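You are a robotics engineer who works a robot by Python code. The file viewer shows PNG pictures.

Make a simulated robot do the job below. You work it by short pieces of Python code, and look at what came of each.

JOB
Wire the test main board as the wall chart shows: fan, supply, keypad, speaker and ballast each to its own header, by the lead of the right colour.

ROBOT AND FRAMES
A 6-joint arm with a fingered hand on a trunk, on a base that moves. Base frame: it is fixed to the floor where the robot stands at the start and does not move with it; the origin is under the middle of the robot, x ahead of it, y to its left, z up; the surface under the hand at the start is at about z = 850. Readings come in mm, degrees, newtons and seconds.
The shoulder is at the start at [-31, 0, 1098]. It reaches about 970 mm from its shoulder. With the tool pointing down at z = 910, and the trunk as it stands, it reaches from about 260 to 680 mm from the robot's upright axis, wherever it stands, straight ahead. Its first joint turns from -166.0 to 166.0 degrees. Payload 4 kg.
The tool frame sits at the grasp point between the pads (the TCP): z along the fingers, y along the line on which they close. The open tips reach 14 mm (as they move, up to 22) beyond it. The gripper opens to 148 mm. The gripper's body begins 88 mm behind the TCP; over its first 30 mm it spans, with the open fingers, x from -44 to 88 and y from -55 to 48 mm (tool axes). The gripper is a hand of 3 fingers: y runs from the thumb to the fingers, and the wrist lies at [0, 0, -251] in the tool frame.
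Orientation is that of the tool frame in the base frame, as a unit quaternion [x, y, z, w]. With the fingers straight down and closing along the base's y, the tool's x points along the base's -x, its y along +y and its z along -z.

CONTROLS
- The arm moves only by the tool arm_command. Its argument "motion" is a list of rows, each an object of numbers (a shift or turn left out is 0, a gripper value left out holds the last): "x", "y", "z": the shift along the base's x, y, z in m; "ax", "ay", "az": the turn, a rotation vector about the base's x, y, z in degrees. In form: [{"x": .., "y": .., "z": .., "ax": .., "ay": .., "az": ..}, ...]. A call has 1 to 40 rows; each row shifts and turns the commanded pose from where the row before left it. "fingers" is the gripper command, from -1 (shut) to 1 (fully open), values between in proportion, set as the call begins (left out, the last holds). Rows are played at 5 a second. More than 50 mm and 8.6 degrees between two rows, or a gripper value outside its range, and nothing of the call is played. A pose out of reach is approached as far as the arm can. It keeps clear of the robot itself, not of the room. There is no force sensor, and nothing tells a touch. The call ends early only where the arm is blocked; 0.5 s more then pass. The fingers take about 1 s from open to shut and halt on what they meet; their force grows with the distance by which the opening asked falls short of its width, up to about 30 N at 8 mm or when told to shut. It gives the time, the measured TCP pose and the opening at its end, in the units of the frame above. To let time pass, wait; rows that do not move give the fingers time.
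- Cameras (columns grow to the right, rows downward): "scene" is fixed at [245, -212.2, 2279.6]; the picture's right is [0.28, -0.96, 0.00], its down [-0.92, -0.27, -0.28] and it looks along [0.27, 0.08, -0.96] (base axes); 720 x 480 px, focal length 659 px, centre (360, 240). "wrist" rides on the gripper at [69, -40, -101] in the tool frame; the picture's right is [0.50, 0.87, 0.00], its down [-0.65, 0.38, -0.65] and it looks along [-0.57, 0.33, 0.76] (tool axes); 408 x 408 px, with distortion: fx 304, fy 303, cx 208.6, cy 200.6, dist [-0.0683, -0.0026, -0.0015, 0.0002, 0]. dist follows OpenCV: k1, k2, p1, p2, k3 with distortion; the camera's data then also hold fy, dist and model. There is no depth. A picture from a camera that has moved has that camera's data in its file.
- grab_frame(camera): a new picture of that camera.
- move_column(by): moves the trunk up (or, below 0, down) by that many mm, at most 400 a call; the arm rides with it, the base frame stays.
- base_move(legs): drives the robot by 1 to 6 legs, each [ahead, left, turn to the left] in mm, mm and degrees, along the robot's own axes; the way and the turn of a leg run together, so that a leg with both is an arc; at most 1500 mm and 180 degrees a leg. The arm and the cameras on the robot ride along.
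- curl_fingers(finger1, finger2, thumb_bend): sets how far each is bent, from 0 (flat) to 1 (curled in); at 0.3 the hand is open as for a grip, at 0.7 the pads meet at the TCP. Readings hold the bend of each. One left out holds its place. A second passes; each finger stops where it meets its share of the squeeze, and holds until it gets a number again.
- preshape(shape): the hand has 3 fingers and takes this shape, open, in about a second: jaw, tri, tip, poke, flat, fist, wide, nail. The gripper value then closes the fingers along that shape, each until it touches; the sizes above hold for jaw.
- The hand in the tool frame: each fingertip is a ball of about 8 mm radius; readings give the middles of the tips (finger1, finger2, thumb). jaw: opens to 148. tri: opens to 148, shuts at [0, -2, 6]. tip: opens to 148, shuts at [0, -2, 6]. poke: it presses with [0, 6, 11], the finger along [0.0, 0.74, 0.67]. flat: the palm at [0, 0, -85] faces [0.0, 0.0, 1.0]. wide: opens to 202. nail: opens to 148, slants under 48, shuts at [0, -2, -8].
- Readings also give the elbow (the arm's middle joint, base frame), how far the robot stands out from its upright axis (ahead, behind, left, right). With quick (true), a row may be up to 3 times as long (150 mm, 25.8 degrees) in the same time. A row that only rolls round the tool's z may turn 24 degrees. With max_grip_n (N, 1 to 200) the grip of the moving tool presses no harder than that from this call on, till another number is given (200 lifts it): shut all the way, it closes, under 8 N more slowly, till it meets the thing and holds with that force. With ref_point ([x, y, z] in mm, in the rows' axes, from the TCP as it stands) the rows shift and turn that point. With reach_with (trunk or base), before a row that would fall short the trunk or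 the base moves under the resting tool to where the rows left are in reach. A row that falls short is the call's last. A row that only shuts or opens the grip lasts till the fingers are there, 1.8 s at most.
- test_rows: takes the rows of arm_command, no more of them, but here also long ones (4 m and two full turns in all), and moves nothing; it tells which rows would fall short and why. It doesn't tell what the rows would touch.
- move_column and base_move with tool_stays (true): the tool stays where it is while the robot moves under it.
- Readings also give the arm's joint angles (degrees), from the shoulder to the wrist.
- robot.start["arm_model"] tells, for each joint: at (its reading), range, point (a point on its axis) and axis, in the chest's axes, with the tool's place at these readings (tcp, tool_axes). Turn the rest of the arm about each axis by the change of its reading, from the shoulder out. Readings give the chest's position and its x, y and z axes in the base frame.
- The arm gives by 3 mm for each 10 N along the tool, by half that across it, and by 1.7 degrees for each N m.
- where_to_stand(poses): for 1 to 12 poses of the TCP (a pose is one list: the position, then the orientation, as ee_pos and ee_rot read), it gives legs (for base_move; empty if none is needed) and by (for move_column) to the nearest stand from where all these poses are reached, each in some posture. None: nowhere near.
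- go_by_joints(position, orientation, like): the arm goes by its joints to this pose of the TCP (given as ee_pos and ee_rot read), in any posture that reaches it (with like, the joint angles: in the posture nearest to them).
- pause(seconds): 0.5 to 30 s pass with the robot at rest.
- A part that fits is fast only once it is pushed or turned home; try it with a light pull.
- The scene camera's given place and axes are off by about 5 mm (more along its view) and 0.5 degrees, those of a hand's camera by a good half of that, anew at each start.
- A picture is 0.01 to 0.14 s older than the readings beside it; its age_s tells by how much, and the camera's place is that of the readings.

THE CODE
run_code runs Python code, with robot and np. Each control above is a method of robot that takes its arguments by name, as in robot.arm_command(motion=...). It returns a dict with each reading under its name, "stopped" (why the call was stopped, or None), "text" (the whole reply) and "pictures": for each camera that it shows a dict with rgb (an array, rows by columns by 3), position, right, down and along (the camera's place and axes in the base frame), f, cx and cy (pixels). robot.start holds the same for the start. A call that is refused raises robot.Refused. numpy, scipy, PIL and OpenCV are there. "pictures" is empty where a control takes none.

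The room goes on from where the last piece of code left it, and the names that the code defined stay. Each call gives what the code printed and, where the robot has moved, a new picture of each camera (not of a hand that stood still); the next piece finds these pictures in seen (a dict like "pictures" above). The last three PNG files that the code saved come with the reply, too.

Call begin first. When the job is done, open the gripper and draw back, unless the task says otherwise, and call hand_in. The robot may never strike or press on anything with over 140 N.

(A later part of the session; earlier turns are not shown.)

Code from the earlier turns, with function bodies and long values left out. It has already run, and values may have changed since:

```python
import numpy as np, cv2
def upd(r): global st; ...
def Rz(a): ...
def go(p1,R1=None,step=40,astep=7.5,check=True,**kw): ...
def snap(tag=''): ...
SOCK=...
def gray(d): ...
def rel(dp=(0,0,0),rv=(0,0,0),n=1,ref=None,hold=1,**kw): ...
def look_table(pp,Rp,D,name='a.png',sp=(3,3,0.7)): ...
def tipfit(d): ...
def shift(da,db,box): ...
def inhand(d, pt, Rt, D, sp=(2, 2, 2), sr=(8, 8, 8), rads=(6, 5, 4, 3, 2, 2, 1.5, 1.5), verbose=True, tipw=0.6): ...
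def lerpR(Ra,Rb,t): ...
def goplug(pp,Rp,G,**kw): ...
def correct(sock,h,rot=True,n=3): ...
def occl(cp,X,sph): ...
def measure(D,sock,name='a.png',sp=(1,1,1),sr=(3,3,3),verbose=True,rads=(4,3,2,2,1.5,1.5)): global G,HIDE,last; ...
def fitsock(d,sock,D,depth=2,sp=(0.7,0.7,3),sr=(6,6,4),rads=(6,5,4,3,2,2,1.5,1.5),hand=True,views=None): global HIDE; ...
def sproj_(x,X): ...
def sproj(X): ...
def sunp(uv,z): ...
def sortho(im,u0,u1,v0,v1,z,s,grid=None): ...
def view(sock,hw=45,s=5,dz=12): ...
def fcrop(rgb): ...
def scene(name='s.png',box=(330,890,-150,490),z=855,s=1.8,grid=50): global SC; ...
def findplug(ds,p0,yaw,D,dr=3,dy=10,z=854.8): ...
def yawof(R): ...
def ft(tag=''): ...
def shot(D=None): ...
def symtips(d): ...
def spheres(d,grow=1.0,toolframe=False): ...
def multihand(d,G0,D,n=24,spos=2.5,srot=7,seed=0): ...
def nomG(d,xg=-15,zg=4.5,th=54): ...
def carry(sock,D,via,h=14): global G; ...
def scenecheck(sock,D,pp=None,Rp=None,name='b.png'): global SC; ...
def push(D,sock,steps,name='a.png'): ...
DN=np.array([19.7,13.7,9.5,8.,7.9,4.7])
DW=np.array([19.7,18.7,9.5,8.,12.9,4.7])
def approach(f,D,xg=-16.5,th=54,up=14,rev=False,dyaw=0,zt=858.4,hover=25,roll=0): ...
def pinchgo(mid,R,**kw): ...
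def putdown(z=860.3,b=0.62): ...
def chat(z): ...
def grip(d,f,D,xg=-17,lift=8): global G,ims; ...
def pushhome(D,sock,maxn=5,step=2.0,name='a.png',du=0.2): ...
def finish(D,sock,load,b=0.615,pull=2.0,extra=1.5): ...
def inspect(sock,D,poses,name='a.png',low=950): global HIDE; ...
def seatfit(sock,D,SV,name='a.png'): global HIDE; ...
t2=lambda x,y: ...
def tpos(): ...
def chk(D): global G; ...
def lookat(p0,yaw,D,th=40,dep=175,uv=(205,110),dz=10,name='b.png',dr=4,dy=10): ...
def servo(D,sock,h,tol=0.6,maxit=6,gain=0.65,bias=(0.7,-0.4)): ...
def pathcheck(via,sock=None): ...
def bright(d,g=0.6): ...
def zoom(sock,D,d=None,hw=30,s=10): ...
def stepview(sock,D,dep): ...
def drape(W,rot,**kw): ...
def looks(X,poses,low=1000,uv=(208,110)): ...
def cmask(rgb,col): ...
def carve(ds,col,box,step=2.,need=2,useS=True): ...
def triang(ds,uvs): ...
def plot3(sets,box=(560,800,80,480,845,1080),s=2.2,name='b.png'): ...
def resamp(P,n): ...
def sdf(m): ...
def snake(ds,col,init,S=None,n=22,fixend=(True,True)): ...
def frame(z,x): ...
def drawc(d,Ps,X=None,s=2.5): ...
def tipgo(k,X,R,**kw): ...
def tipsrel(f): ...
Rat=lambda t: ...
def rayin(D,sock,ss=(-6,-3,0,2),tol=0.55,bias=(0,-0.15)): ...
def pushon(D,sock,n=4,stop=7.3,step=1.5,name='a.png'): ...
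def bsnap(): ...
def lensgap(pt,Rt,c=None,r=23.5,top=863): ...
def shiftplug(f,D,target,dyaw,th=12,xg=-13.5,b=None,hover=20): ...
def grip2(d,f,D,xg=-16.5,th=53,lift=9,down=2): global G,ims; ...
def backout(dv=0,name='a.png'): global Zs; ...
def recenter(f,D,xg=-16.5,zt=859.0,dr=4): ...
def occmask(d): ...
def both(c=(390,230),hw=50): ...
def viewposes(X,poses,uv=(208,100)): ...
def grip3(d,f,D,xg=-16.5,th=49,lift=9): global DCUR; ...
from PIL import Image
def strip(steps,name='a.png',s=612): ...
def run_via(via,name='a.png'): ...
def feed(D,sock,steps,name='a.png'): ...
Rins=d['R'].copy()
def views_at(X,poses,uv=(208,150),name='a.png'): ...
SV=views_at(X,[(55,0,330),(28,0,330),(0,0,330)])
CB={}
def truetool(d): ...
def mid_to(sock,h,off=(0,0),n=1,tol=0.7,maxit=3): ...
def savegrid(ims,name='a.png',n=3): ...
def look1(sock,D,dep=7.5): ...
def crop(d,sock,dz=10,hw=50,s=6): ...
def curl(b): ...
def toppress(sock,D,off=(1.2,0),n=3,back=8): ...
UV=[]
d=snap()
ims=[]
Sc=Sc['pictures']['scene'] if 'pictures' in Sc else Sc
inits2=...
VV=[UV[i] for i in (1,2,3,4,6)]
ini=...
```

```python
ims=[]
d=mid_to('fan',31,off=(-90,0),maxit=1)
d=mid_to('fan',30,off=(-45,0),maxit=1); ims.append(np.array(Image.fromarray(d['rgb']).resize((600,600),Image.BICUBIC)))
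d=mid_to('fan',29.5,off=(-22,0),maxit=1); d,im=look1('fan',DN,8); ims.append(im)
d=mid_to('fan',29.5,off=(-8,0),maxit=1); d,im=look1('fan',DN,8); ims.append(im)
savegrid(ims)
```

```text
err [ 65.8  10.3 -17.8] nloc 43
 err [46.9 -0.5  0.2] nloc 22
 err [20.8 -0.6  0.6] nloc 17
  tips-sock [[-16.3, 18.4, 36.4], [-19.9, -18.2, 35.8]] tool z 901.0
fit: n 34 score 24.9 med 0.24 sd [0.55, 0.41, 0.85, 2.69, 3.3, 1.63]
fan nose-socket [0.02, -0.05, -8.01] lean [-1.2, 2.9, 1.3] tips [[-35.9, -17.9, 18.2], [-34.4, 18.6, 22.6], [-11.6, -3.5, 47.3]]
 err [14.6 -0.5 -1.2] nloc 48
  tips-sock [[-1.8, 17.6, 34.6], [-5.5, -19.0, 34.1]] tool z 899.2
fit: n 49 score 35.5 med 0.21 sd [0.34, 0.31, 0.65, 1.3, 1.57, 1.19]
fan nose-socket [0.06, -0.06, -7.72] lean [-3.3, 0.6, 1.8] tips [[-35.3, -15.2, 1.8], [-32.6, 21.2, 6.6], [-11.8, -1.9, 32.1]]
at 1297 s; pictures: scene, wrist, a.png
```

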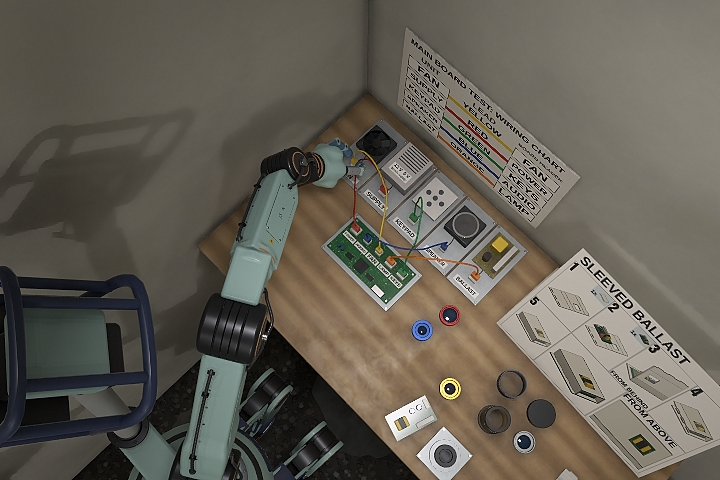

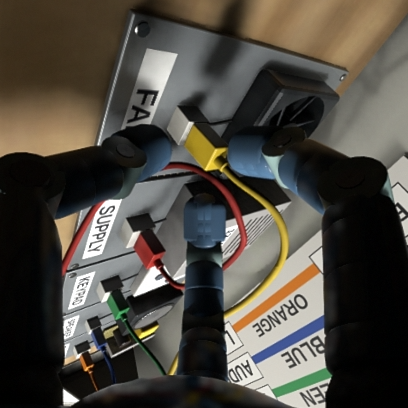

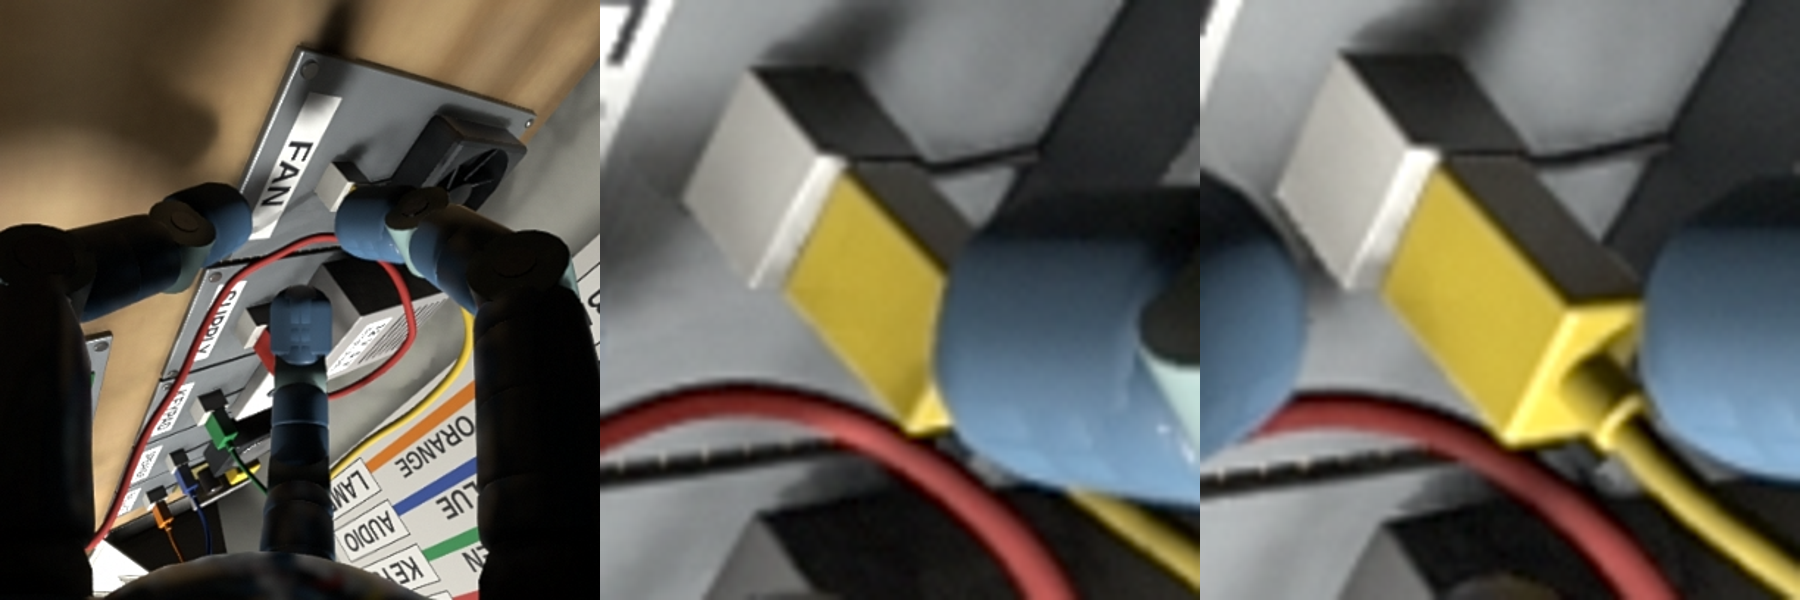

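```python
d=toppress('fan',DN,off=(1.0,0.7),n=4)
```

```text
err [9.1 1.  0.6] nloc 58
 err [ 1.6 -0.1 -1.4] nloc 60
 err [-0.8 -0.7 -0.2] nloc 52
  tips-sock [[1.7, 9.7, 29.9], [0.5, -7.9, 30.1]] tool z 899.4
fit: n 37 score 27.4 med 0.25 sd [0.35, 0.33, 0.75, 1.53, 1.66, 1.23]
fan nose-socket [-0.02, -0.13, -8.51] lean [-1.8, 1.9, 1.3] tips [[-30.8, -8.5, -0.7], [-30.3, 9.0, 1.0], [-12.2, -3.0, 23.4]]
 tips [[9.0, 5.2, 6.8], [-8.6, 5.7, 7.0]] sep 17.6 [0.68, 0.68, 0.61] z 899.8
  tips-sock [[1.7, 9.5, 29.0], [-0.4, -7.4, 28.3]] tool z 897.6
fit: n 34 score 28.4 med 0.18 sd [0.39, 0.37, 1.08, 2.01, 2.26, 1.2]
fan nose-socket [-0.01, -0.08, -9.3] lean [-0.7, 2.4, 1.7] tips [[-30.4, -9.0, -0.4], [-29.5, 7.8, 2.2], [-11.0, -4.0, 24.3]]
 tips [[8.4, 6.4, 6.7], [-8.6, 5.7, 7.0]] sep 17.0 [0.68, 0.68, 0.61] z 897.7
  tips-sock [[1.0, 9.8, 27.4], [-1.6, -7.2, 27.4]] tool z 897.3
fit: n 32 score 27.0 med 0.17 sd [0.42, 0.39, 1.24, 2.28, 2.5, 1.26]
fan nose-socket [-0.03, -0.1, -9.43] lean [-0.7, 2.5, 1.7] tips [[-29.0, -9.5, 0.3], [-28.6, 7.5, 3.4], [-10.6, -3.8, 24.5]]
 tips [[9.0, 5.2, 7.3], [-8.2, 4.5, 6.8]] sep 17.2 [0.68, 0.69, 0.61] z 897.4
  tips-sock [[1.9, 8.3, 26.6], [-1.9, -8.5, 27.2]] tool z 895.9
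fit: n 32 score 27.5 med 0.13 sd [0.41, 0.38, 1.11, 2.19, 2.38, 1.18]
fan nose-socket [0.02, -0.05, -10.23] lean [1.3, 2.9, 0.5] tips [[-28.7, -9.2, -0.1], [-29.4, 7.5, 3.9], [-9.9, -2.9, 23.0]]
 tips [[8.4, 4.9, 6.4], [-8.7, 3.6, 4.7]] sep 17.2 [0.69, 0.7, 0.61] z 896.5
  tips-sock [[1.6, 7.4, 26.4], [-0.8, -7.2, 26.1]] tool z 896.8
fit: n 28 score 23.1 med 0.15 sd [0.46, 0.4, 1.35, 2.61, 2.7, 1.24]
fan nose-socket [-0.02, -0.12, -8.94] lean [1.4, 3.3, 0.9] tips [[-27.2, -8.4, 0.3], [-27.1, 6.2, 2.9], [-9.2, -2.5, 22.9]]
 tips [[8.1, 4.0, 7.1], [-6.7, 3.2, 6.8]] sep 14.8 [0.69, 0.7, 0.61] z 896.8
  tips-sock [[5.5, 19.2, 29.0], [2.6, -18.5, 29.1]] tool z 895.1
fit: n 48 score 34.9 med 0.25 sd [0.32, 0.3, 0.55, 1.22, 1.35, 1.06]
fan nose-socket [0.07, -0.07, -7.84] lean [-1.6, -1.8, 0.8] tips [[-29.2, -18.1, -6.8], [-28.3, 19.5, -3.5], [-8.7, -2.3, 22.3]]
  tips-sock [[-2.4, 19.5, 30.9], [-5.2, -18.3, 31.0]] tool z 897.0
fit: n 46 score 33.7 med 0.28 sd [0.34, 0.3, 0.6, 1.26, 1.47, 1.13]
fan nose-socket [0.17, 0.06, -7.67] lean [-1.7, -2.3, 1.1] tips [[-31.2, -18.3, 0.7], [-30.3, 19.4, 4.2], [-10.9, -2.6, 30.0]]
 tips [[19.4, 9.4, 5.7], [-18.4, 10.2, 6.3]] sep 37.8 [0.63, 0.63, 0.61] z 897.6
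at 1305 s; pictures: scene, wrist, a.png
```

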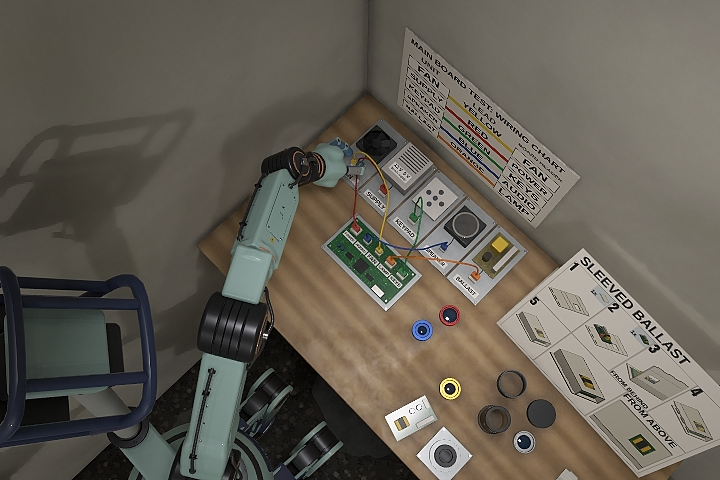

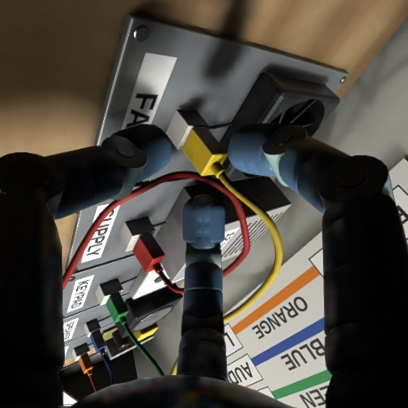

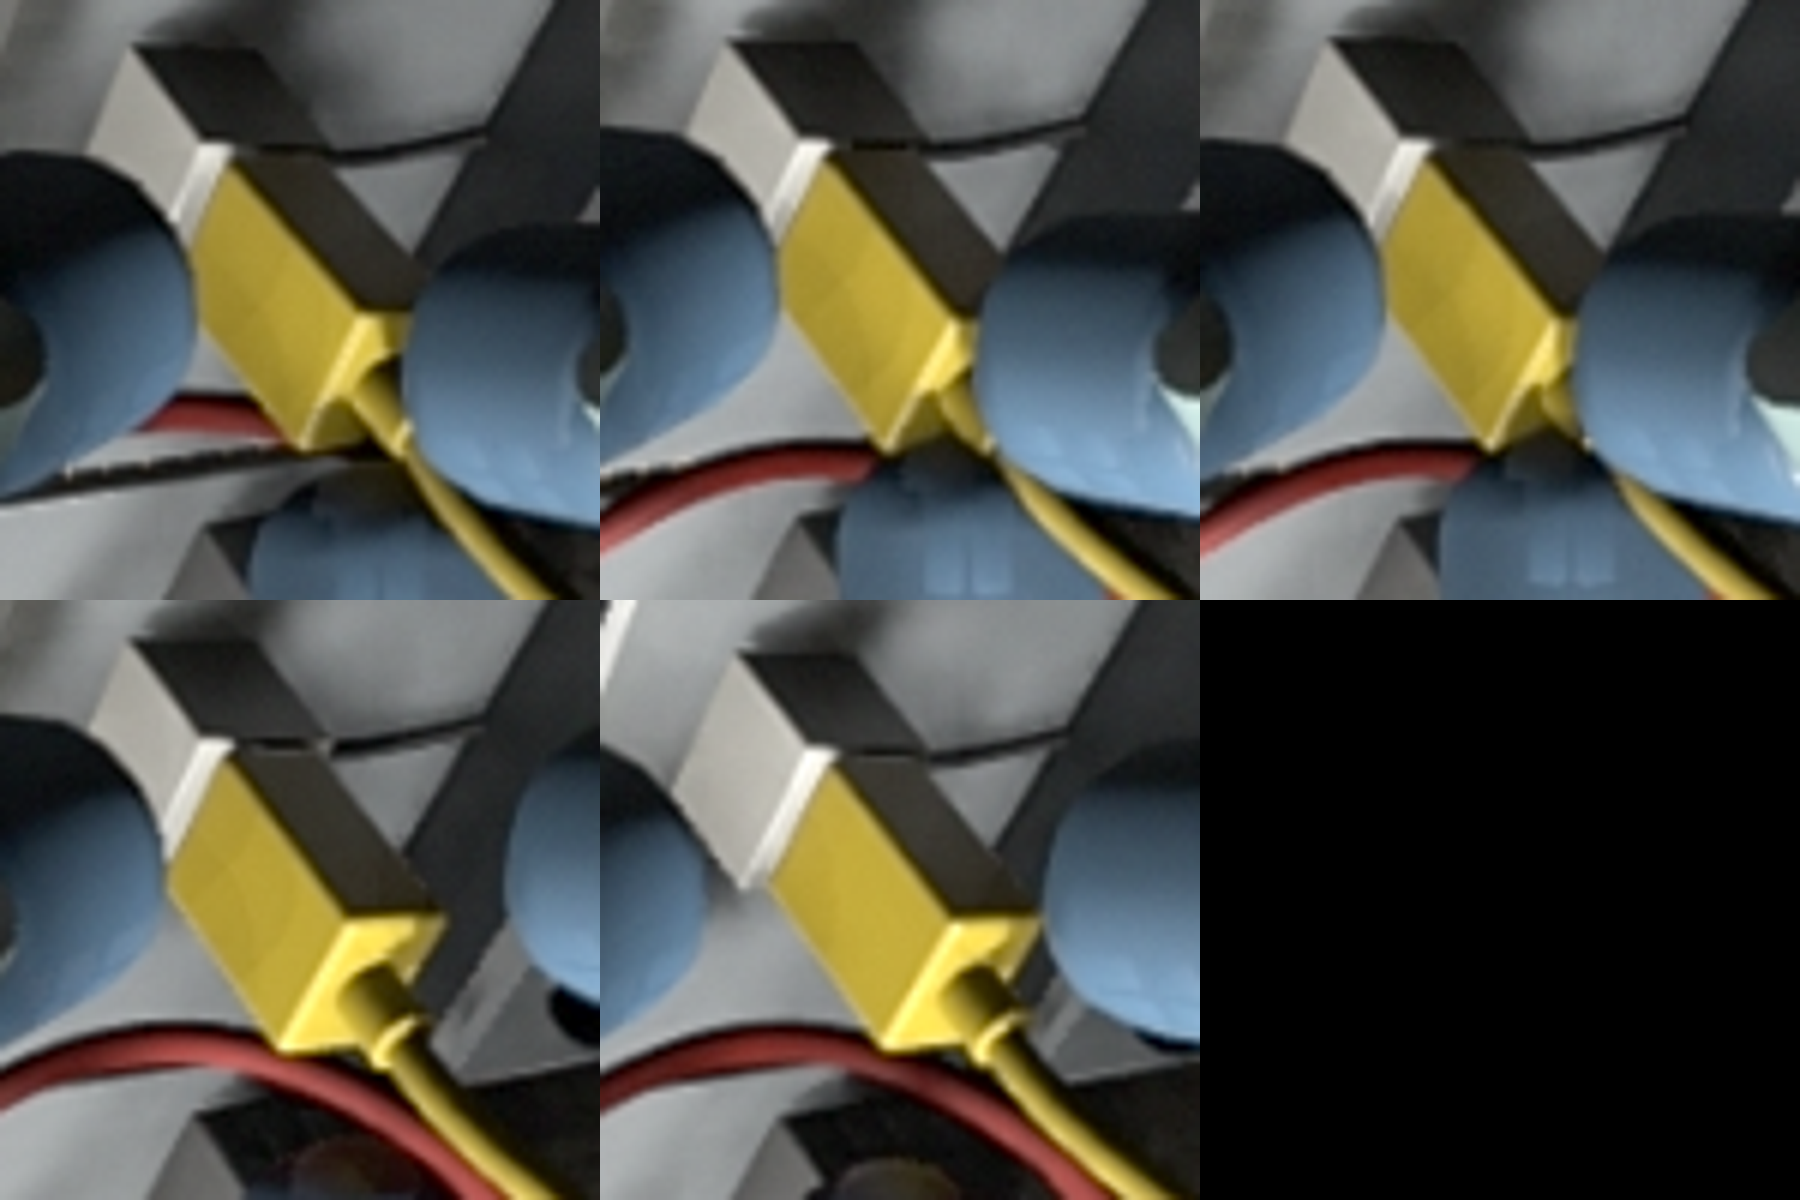

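```python
SVs=[d]
for dp in ([-18,0,0],[-22,0,0],[-25,0,2]):
    rel(dp,n=2,hold=2); d=snap(); truetool(d); SVs.append(d)
ims=[]
for sock,D in (('sup',DW),('key',DW),('spk',DN)):
    for i in (0,1,2,3):
        try: fitsock(SVs[i],sock,D,depth=8,hand=False)
        except Exception as e: print(sock,i,e)
        ims.append(crop(SVs[i],sock,hw=28,s=8))
savegrid(ims,n=4); print(d['p'])
```

```text
fit: n 56 score 47.0 med 0.19 sd [0.25, 0.4, 0.39, 1.38, 1.15, 0.86]
sup nose-socket [0.06, -0.0, -7.87] lean [-1.6, 2.4, 1.5] tips [[-33.9, -112.8, 1.2], [-32.8, -75.2, 4.9], [-11.3, -97.3, 28.9]]
fit: n 44 score 36.5 med 0.23 sd [0.29, 0.4, 0.41, 1.58, 1.34, 1.01]
sup nose-socket [-0.02, -0.05, -8.02] lean [-1.4, 2.2, 1.5] tips [[-31.6, -113.6, 19.5], [-30.6, -76.0, 23.3], [-9.1, -98.1, 47.2]]
fit: n 6 score 5.2 med 0.14 sd [0.6, 0.73, 2.98, 4.88, 3.99, 3.85]
sup nose-socket [0.05, 0.04, -8.18] lean [-1.6, 2.1, 0.6] tips [[-31.3, -112.4, 42.5], [-30.2, -74.7, 45.6], [-8.8, -96.5, 70.0]]
fit: n 15 score 12.2 med 0.22 sd [0.52, 0.51, 0.84, 2.8, 3.07, 3.88]
sup nose-socket [0.03, 0.03, -7.73] lean [-1.7, 1.4, 0.0] tips [[-33.3, -113.1, 68.9], [-32.2, -75.4, 71.7], [-11.2, -96.9, 96.6]]
fit: n 45 score 37.6 med 0.16 sd [0.23, 0.46, 0.44, 1.88, 1.21, 0.99]
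key nose-socket [-0.02, -0.02, -7.81] lean [-2.5, 1.0, 1.0] tips [[-39.7, -206.2, -0.5], [-38.1, -168.6, 2.8], [-17.6, -190.9, 27.5]]
fit: n 39 score 32.0 med 0.1 sd [0.26, 0.47, 0.46, 2.01, 1.38, 1.14]
key nose-socket [-0.04, -0.03, -7.61] lean [-2.7, 0.0, 0.8] tips [[-38.7, -206.6, 18.0], [-37.0, -168.9, 21.3], [-17.0, -191.1, 46.4]]
fit: n 36 score 28.0 med 0.17 sd [0.3, 0.52, 0.49, 2.65, 1.76, 1.28]
key nose-socket [0.02, -0.0, -8.0] lean [-2.2, 0.4, 0.6] tips [[-37.2, -206.1, 40.3], [-35.7, -168.5, 43.4], [-15.4, -190.5, 68.5]]
fit: n 30 score 25.4 med 0.15 sd [0.44, 0.67, 0.56, 4.2, 2.67, 1.47]
key nose-socket [-0.03, -0.02, -7.62] lean [1.4, 2.3, 0.1] tips [[-23.6, -209.5, 68.9], [-24.4, -171.8, 71.8], [-1.9, -192.2, 96.3]]
fit: n 31 score 25.8 med 0.17 sd [0.28, 0.66, 0.78, 3.95, 1.53, 1.7]
spk nose-socket [0.05, 0.01, -9.08] lean [-0.3, 0.6, 2.1] tips [[-33.2, -301.9, -8.7], [-33.1, -264.3, -4.6], [-11.8, -286.3, 19.8]]
fit: n 34 score 28.3 med 0.16 sd [0.29, 0.68, 0.6, 4.1, 1.69, 1.75]
spk nose-socket [-0.03, -0.02, -7.2] lean [2.4, 0.5, 2.3] tips [[-15.7, -304.2, 8.5], [-17.3, -266.7, 12.9], [4.8, -287.7, 37.2]]
fit: n 32 score 24.4 med 0.21 sd [0.33, 0.7, 0.66, 4.31, 1.96, 1.95]
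spk nose-socket [0.0, -0.01, -7.77] lean [2.0, 1.1, 2.4] tips [[-18.0, -304.0, 29.6], [-19.3, -266.5, 34.0], [2.9, -287.8, 58.1]]
fit: n 27 score 18.9 med 0.22 sd [0.37, 0.68, 0.89, 4.17, 2.28, 2.31]
spk nose-socket [0.01, -0.0, -8.36] lean [-2.3, -1.7, 0.5] tips [[-46.1, -301.4, 63.3], [-44.7, -263.7, 66.5], [-25.3, -285.7, 92.3]]
[639.2 363.  897.2]
at 1308 s; pictures: scene, wrist, a.png
```

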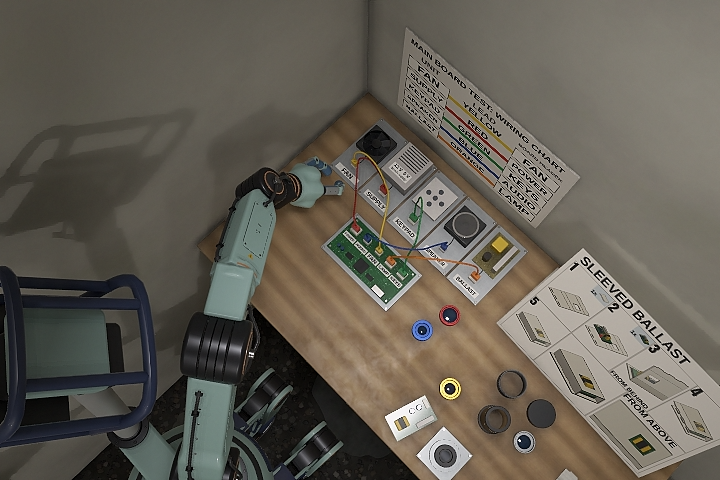

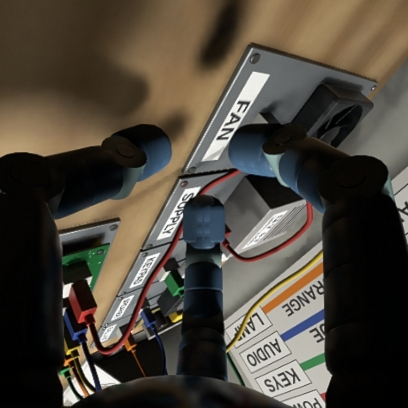

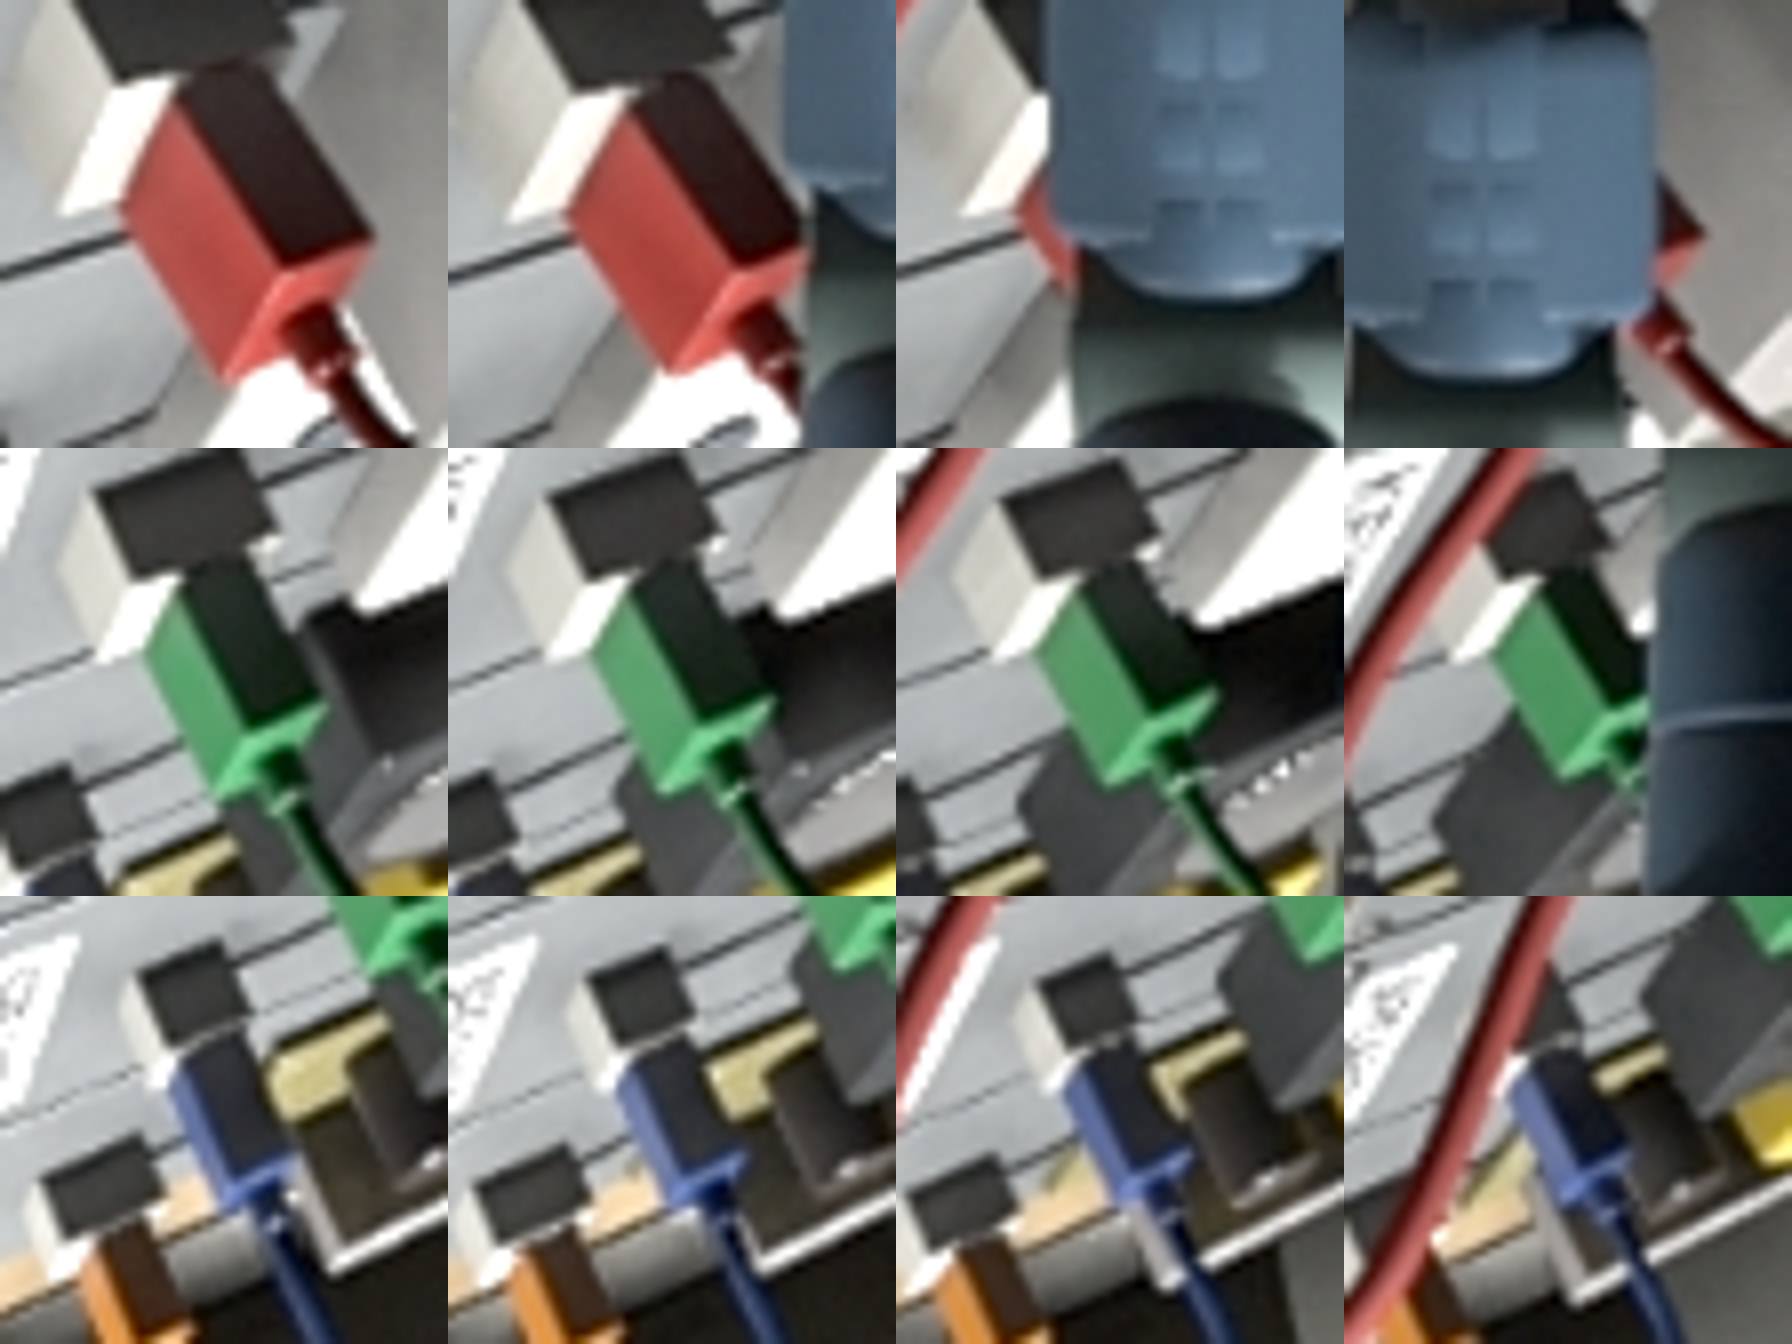

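```python
rel([-40,-5,10],n=3); rel([-45,-15,10],n=3)
d=snap(); Rb=d['R'].copy(); print(d['p'])
ims=[]
for sock,D in (('POWER',DW),('AUDIO',DN),('FAN',DN),('LAMP',DW),('KEYS',DW)):
    go(np.array([556,SOCK[sock][1]-36,914.]),Rb); rel(hold=2); d=snap(); truetool(d)
    fitsock(d,sock,D,depth=8,hand=False); ims.append(crop(d,sock))
savegrid(ims)
```

```text
[555.9 343.2 918. ]
fit: n 56 score 45.1 med 0.21 sd [0.38, 0.17, 0.39, 0.73, 1.27, 1.17]
POWER nose-socket [0.16, 0.12, -8.19] lean [-1.0, -2.2, -1.8] tips [[-39.0, 19.8, 38.7], [-38.5, 57.6, 40.3], [-18.8, 37.1, 67.2]]
fit: n 53 score 41.2 med 0.27 sd [0.41, 0.19, 0.5, 0.85, 1.66, 1.3]
AUDIO nose-socket [0.11, 0.06, -8.22] lean [-2.0, -0.6, -1.3] tips [[-39.1, 18.0, 42.3], [-37.9, 55.8, 44.3], [-17.9, 34.7, 70.4]]
fit: n 52 score 38.7 med 0.24 sd [0.41, 0.17, 0.52, 0.77, 1.61, 1.41]
FAN nose-socket [0.1, 0.15, -8.0] lean [1.4, -2.3, -1.4] tips [[-41.5, 21.7, 38.6], [-42.6, 59.5, 40.4], [-22.1, 39.7, 67.2]]
fit: n 51 score 42.5 med 0.15 sd [0.4, 0.17, 0.42, 0.8, 1.4, 1.57]
LAMP nose-socket [0.09, 0.12, -8.28] lean [-0.8, 1.0, -2.0] tips [[-38.6, 21.8, 44.1], [-37.8, 59.6, 45.6], [-16.6, 39.1, 71.2]]
fit: n 57 score 38.3 med 0.29 sd [0.39, 0.18, 0.41, 0.76, 1.37, 1.46]
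KEYS nose-socket [0.14, 0.0, -8.28] lean [-0.8, -0.2, 1.0] tips [[-37.1, 16.5, 43.2], [-36.7, 54.1, 46.7], [-16.0, 32.5, 71.7]]
at 1318 s; pictures: scene, wrist, a.png
```

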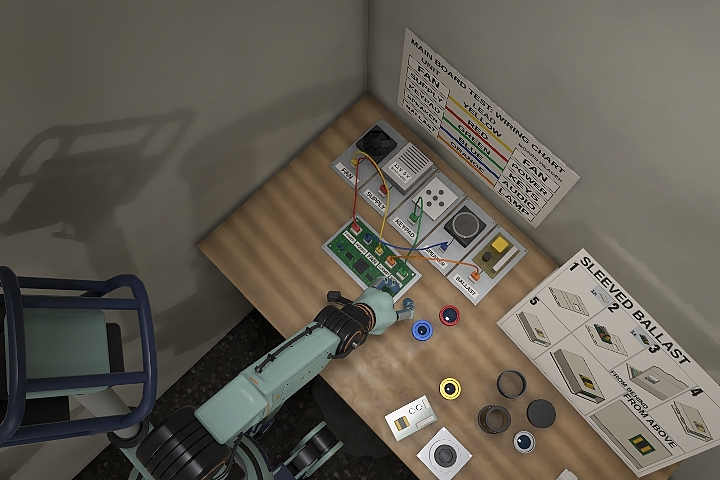

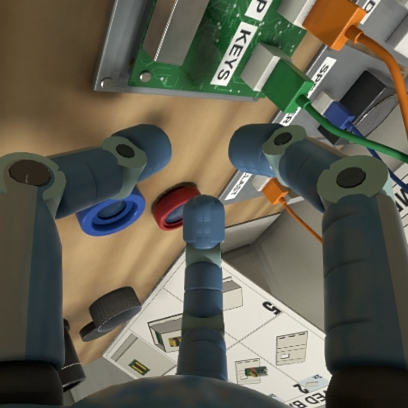

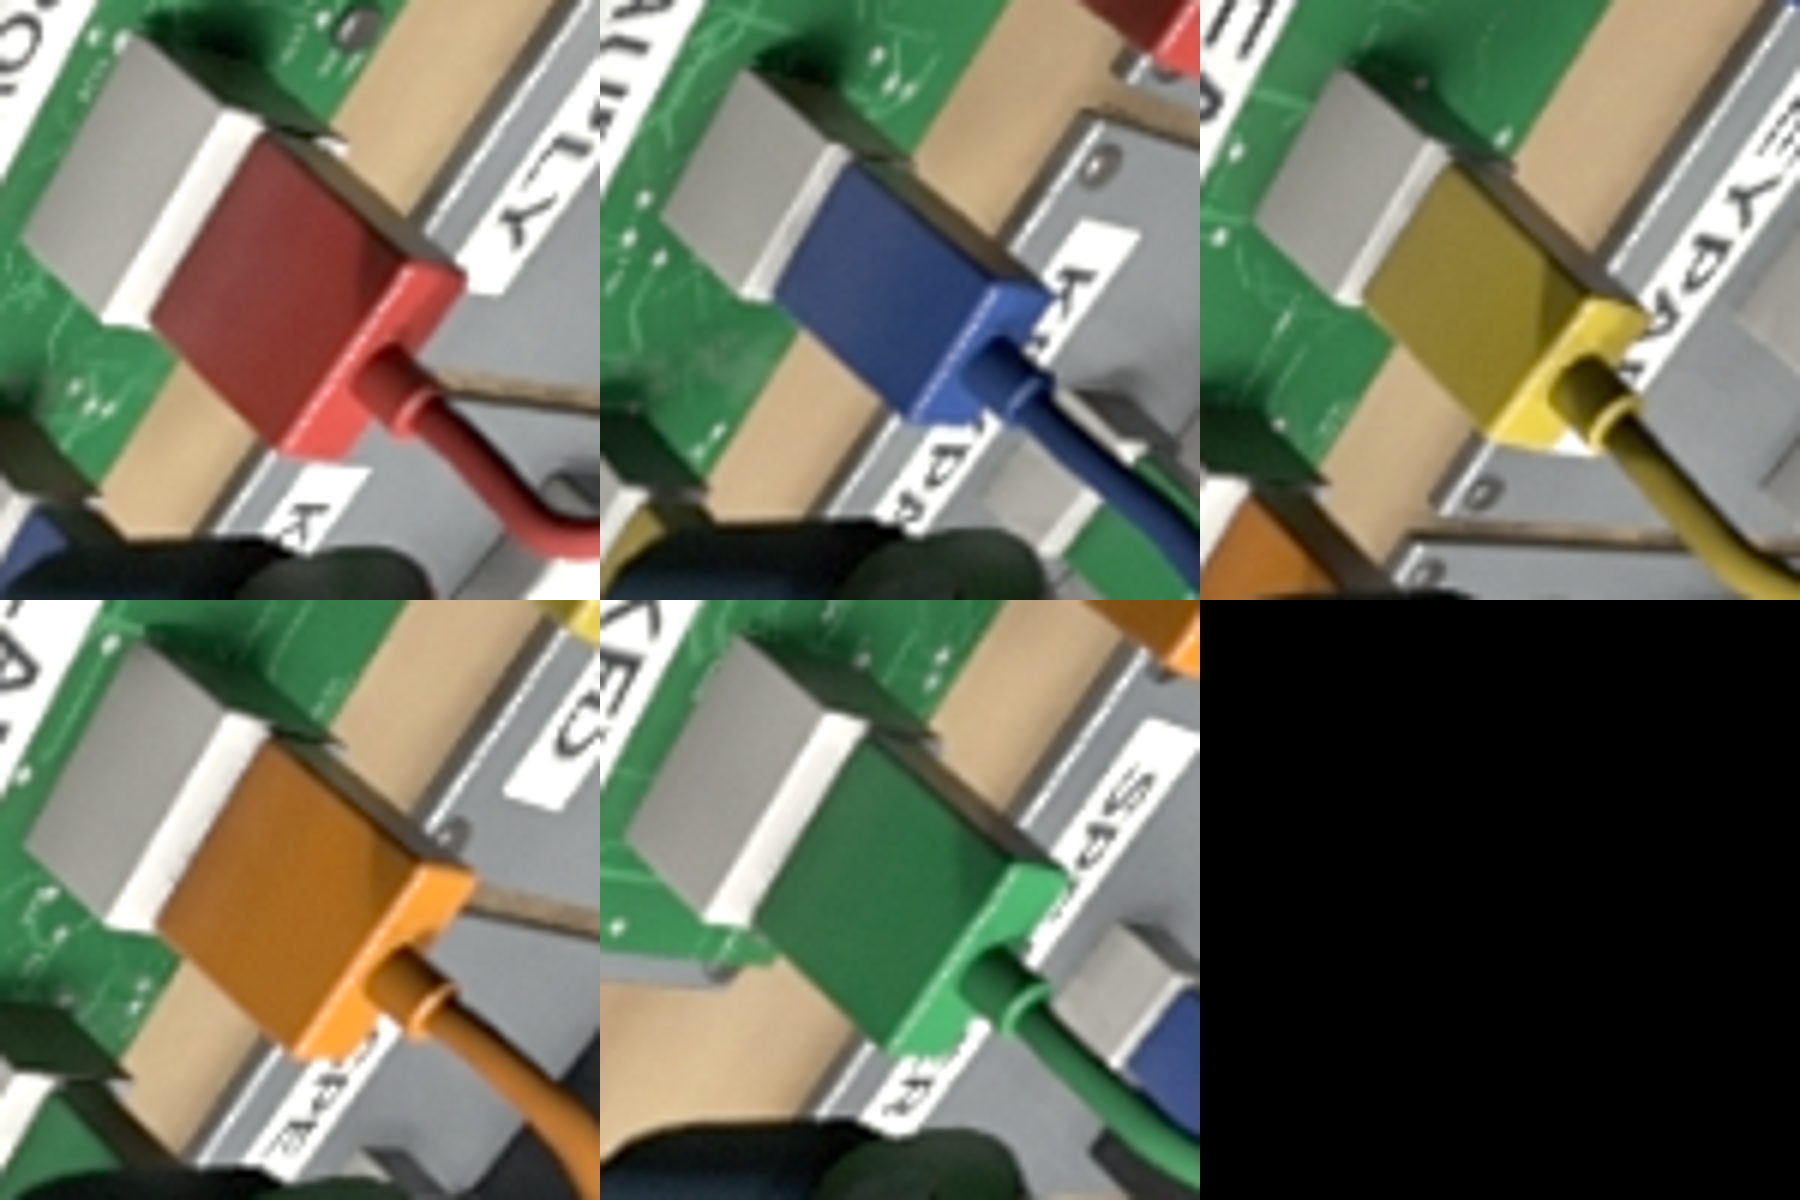

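```python
rel([-35,0,15],n=3); rel([-30,10,60],n=4)
d=snap(); go(np.array([450,120,1090.]),Rz(20)@Rins)
upd(robot.arm_command(motion=[{}]*6,fingers=1.0,max_grip_n=200))
upd(robot.pause(seconds=4))
d=snap(); print(d['p'])
Sc=robot.grab_frame(camera='scene'); Sc=Sc['pictures']['scene'] if 'pictures' in Sc else Sc
s0=robot.start['pictures']['scene']['rgb']
A_=np.array(Image.fromarray(s0[10:480,190:720]).resize((954,846),Image.BICUBIC)); B_=np.array(Image.fromarray(Sc['rgb'][10:480,190:720]).resize((954,846),Image.BICUBIC))
Image.fromarray(np.hstack([A_,B_])).save('a.png')
Image.fromarray(d['rgb']).resize((1020,1020),Image.BICUBIC).rotate(120,resample=Image.BICUBIC).save('c.png')
o=scene('b.png',box=(500,890,-100,430),s=2.4)
```

```text
[ 448.7  120.  1089.4]
at 1328 s; pictures: scene, wrist, a.png, c.png, b.png
```

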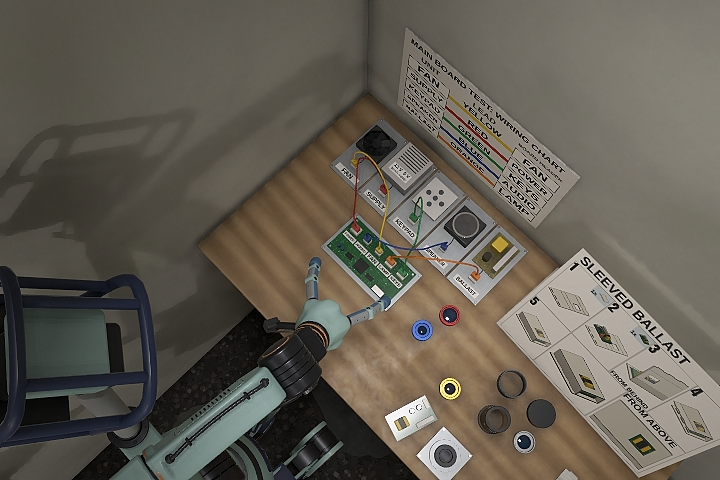

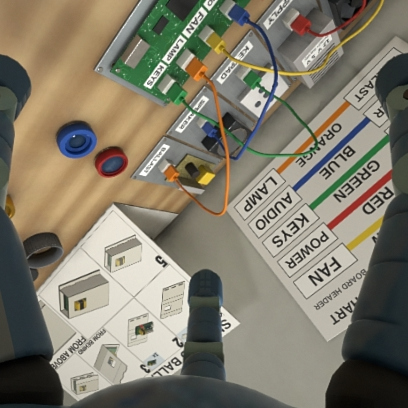

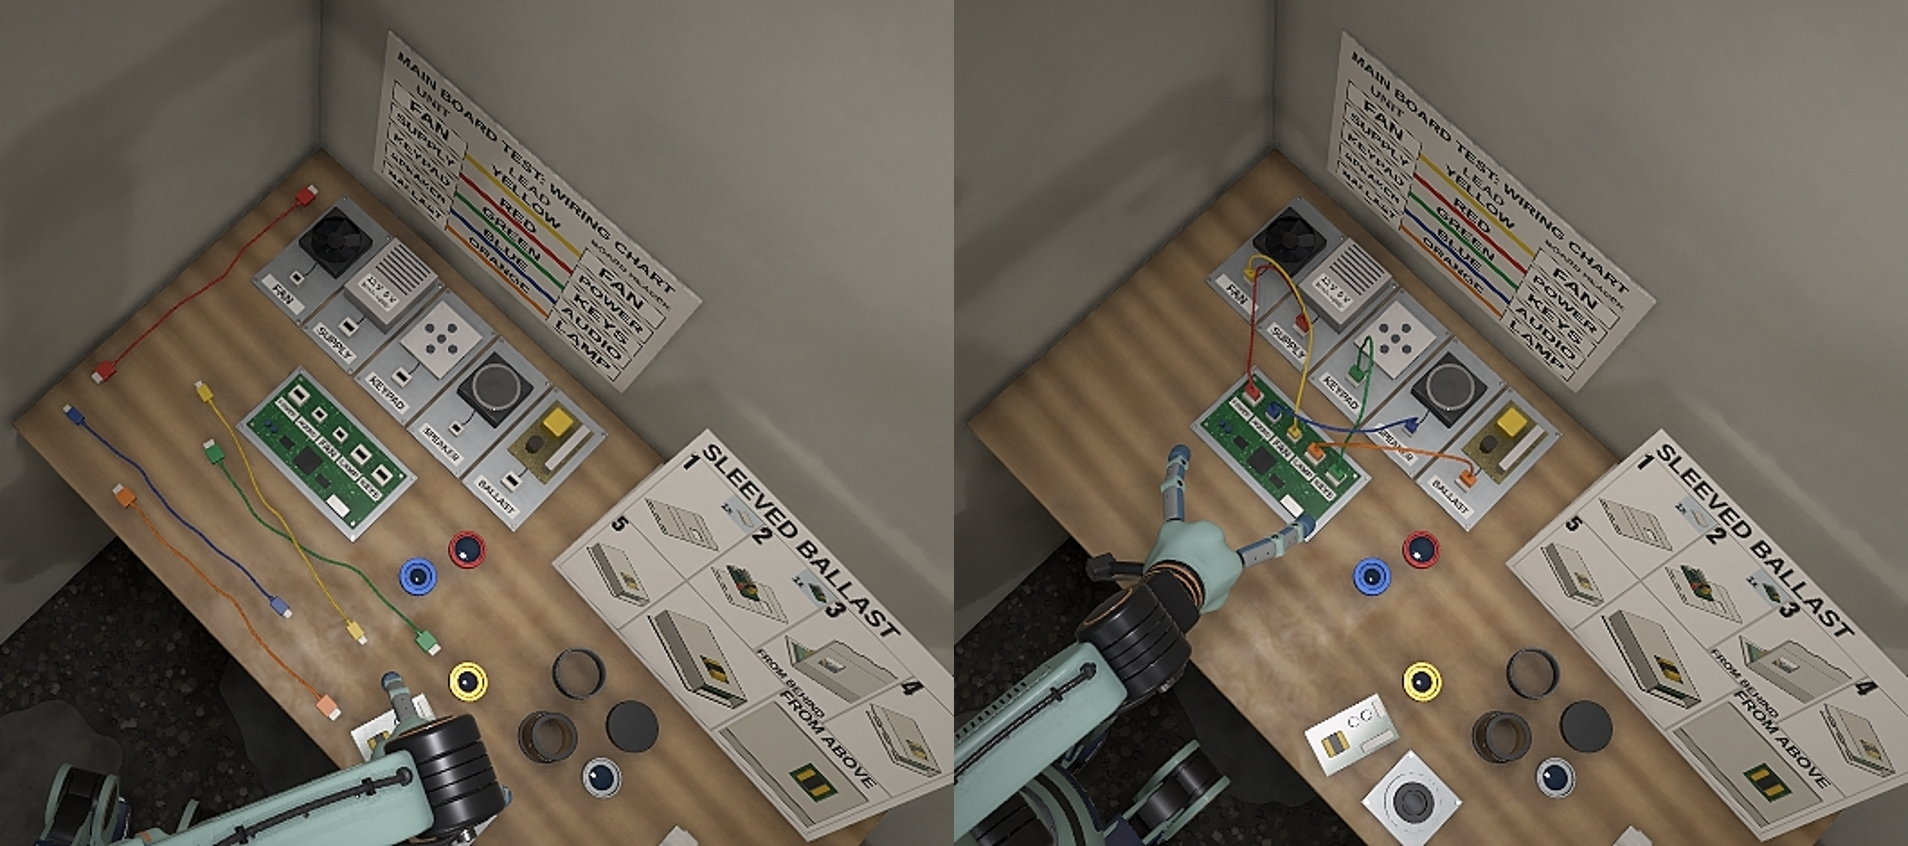

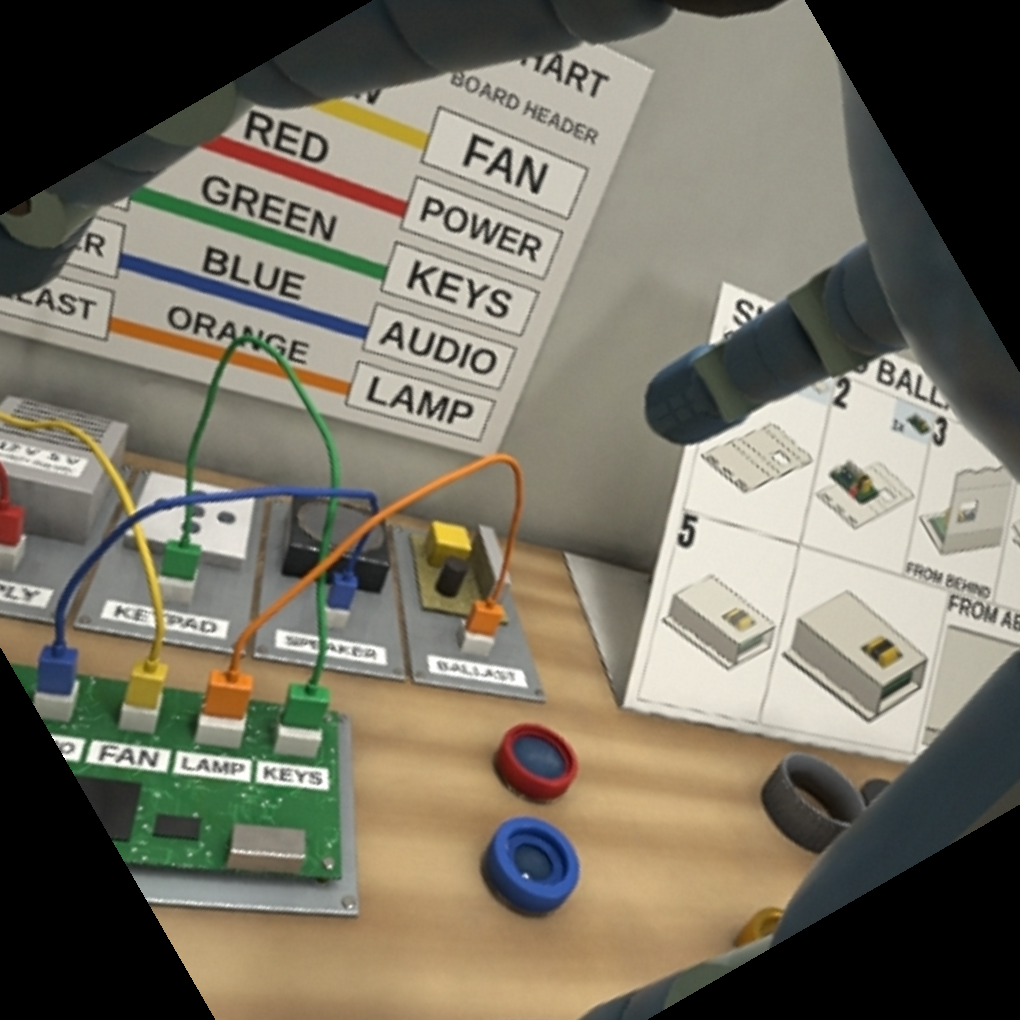

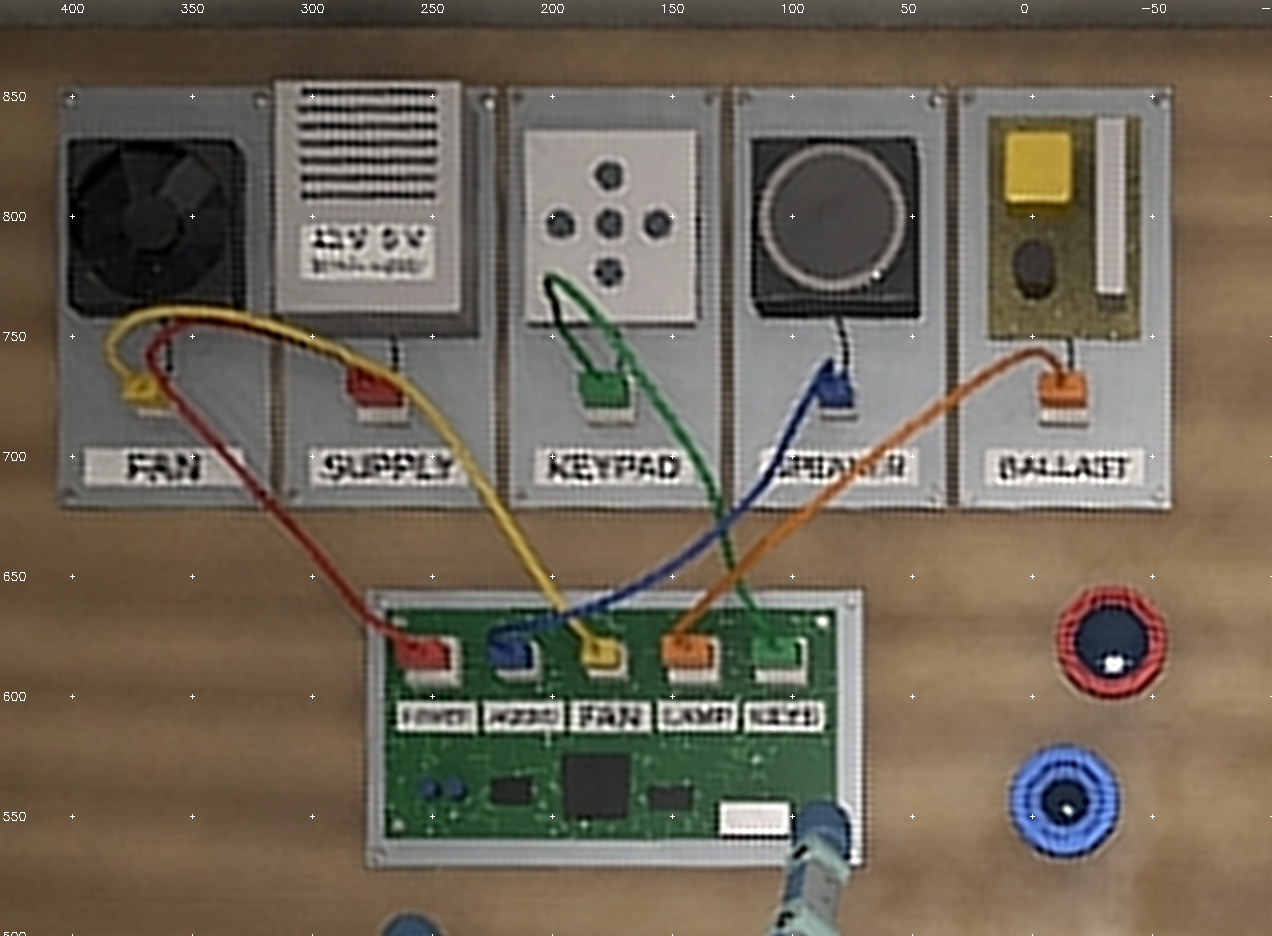

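Request:
hand_in()

```text
Handed in.
```

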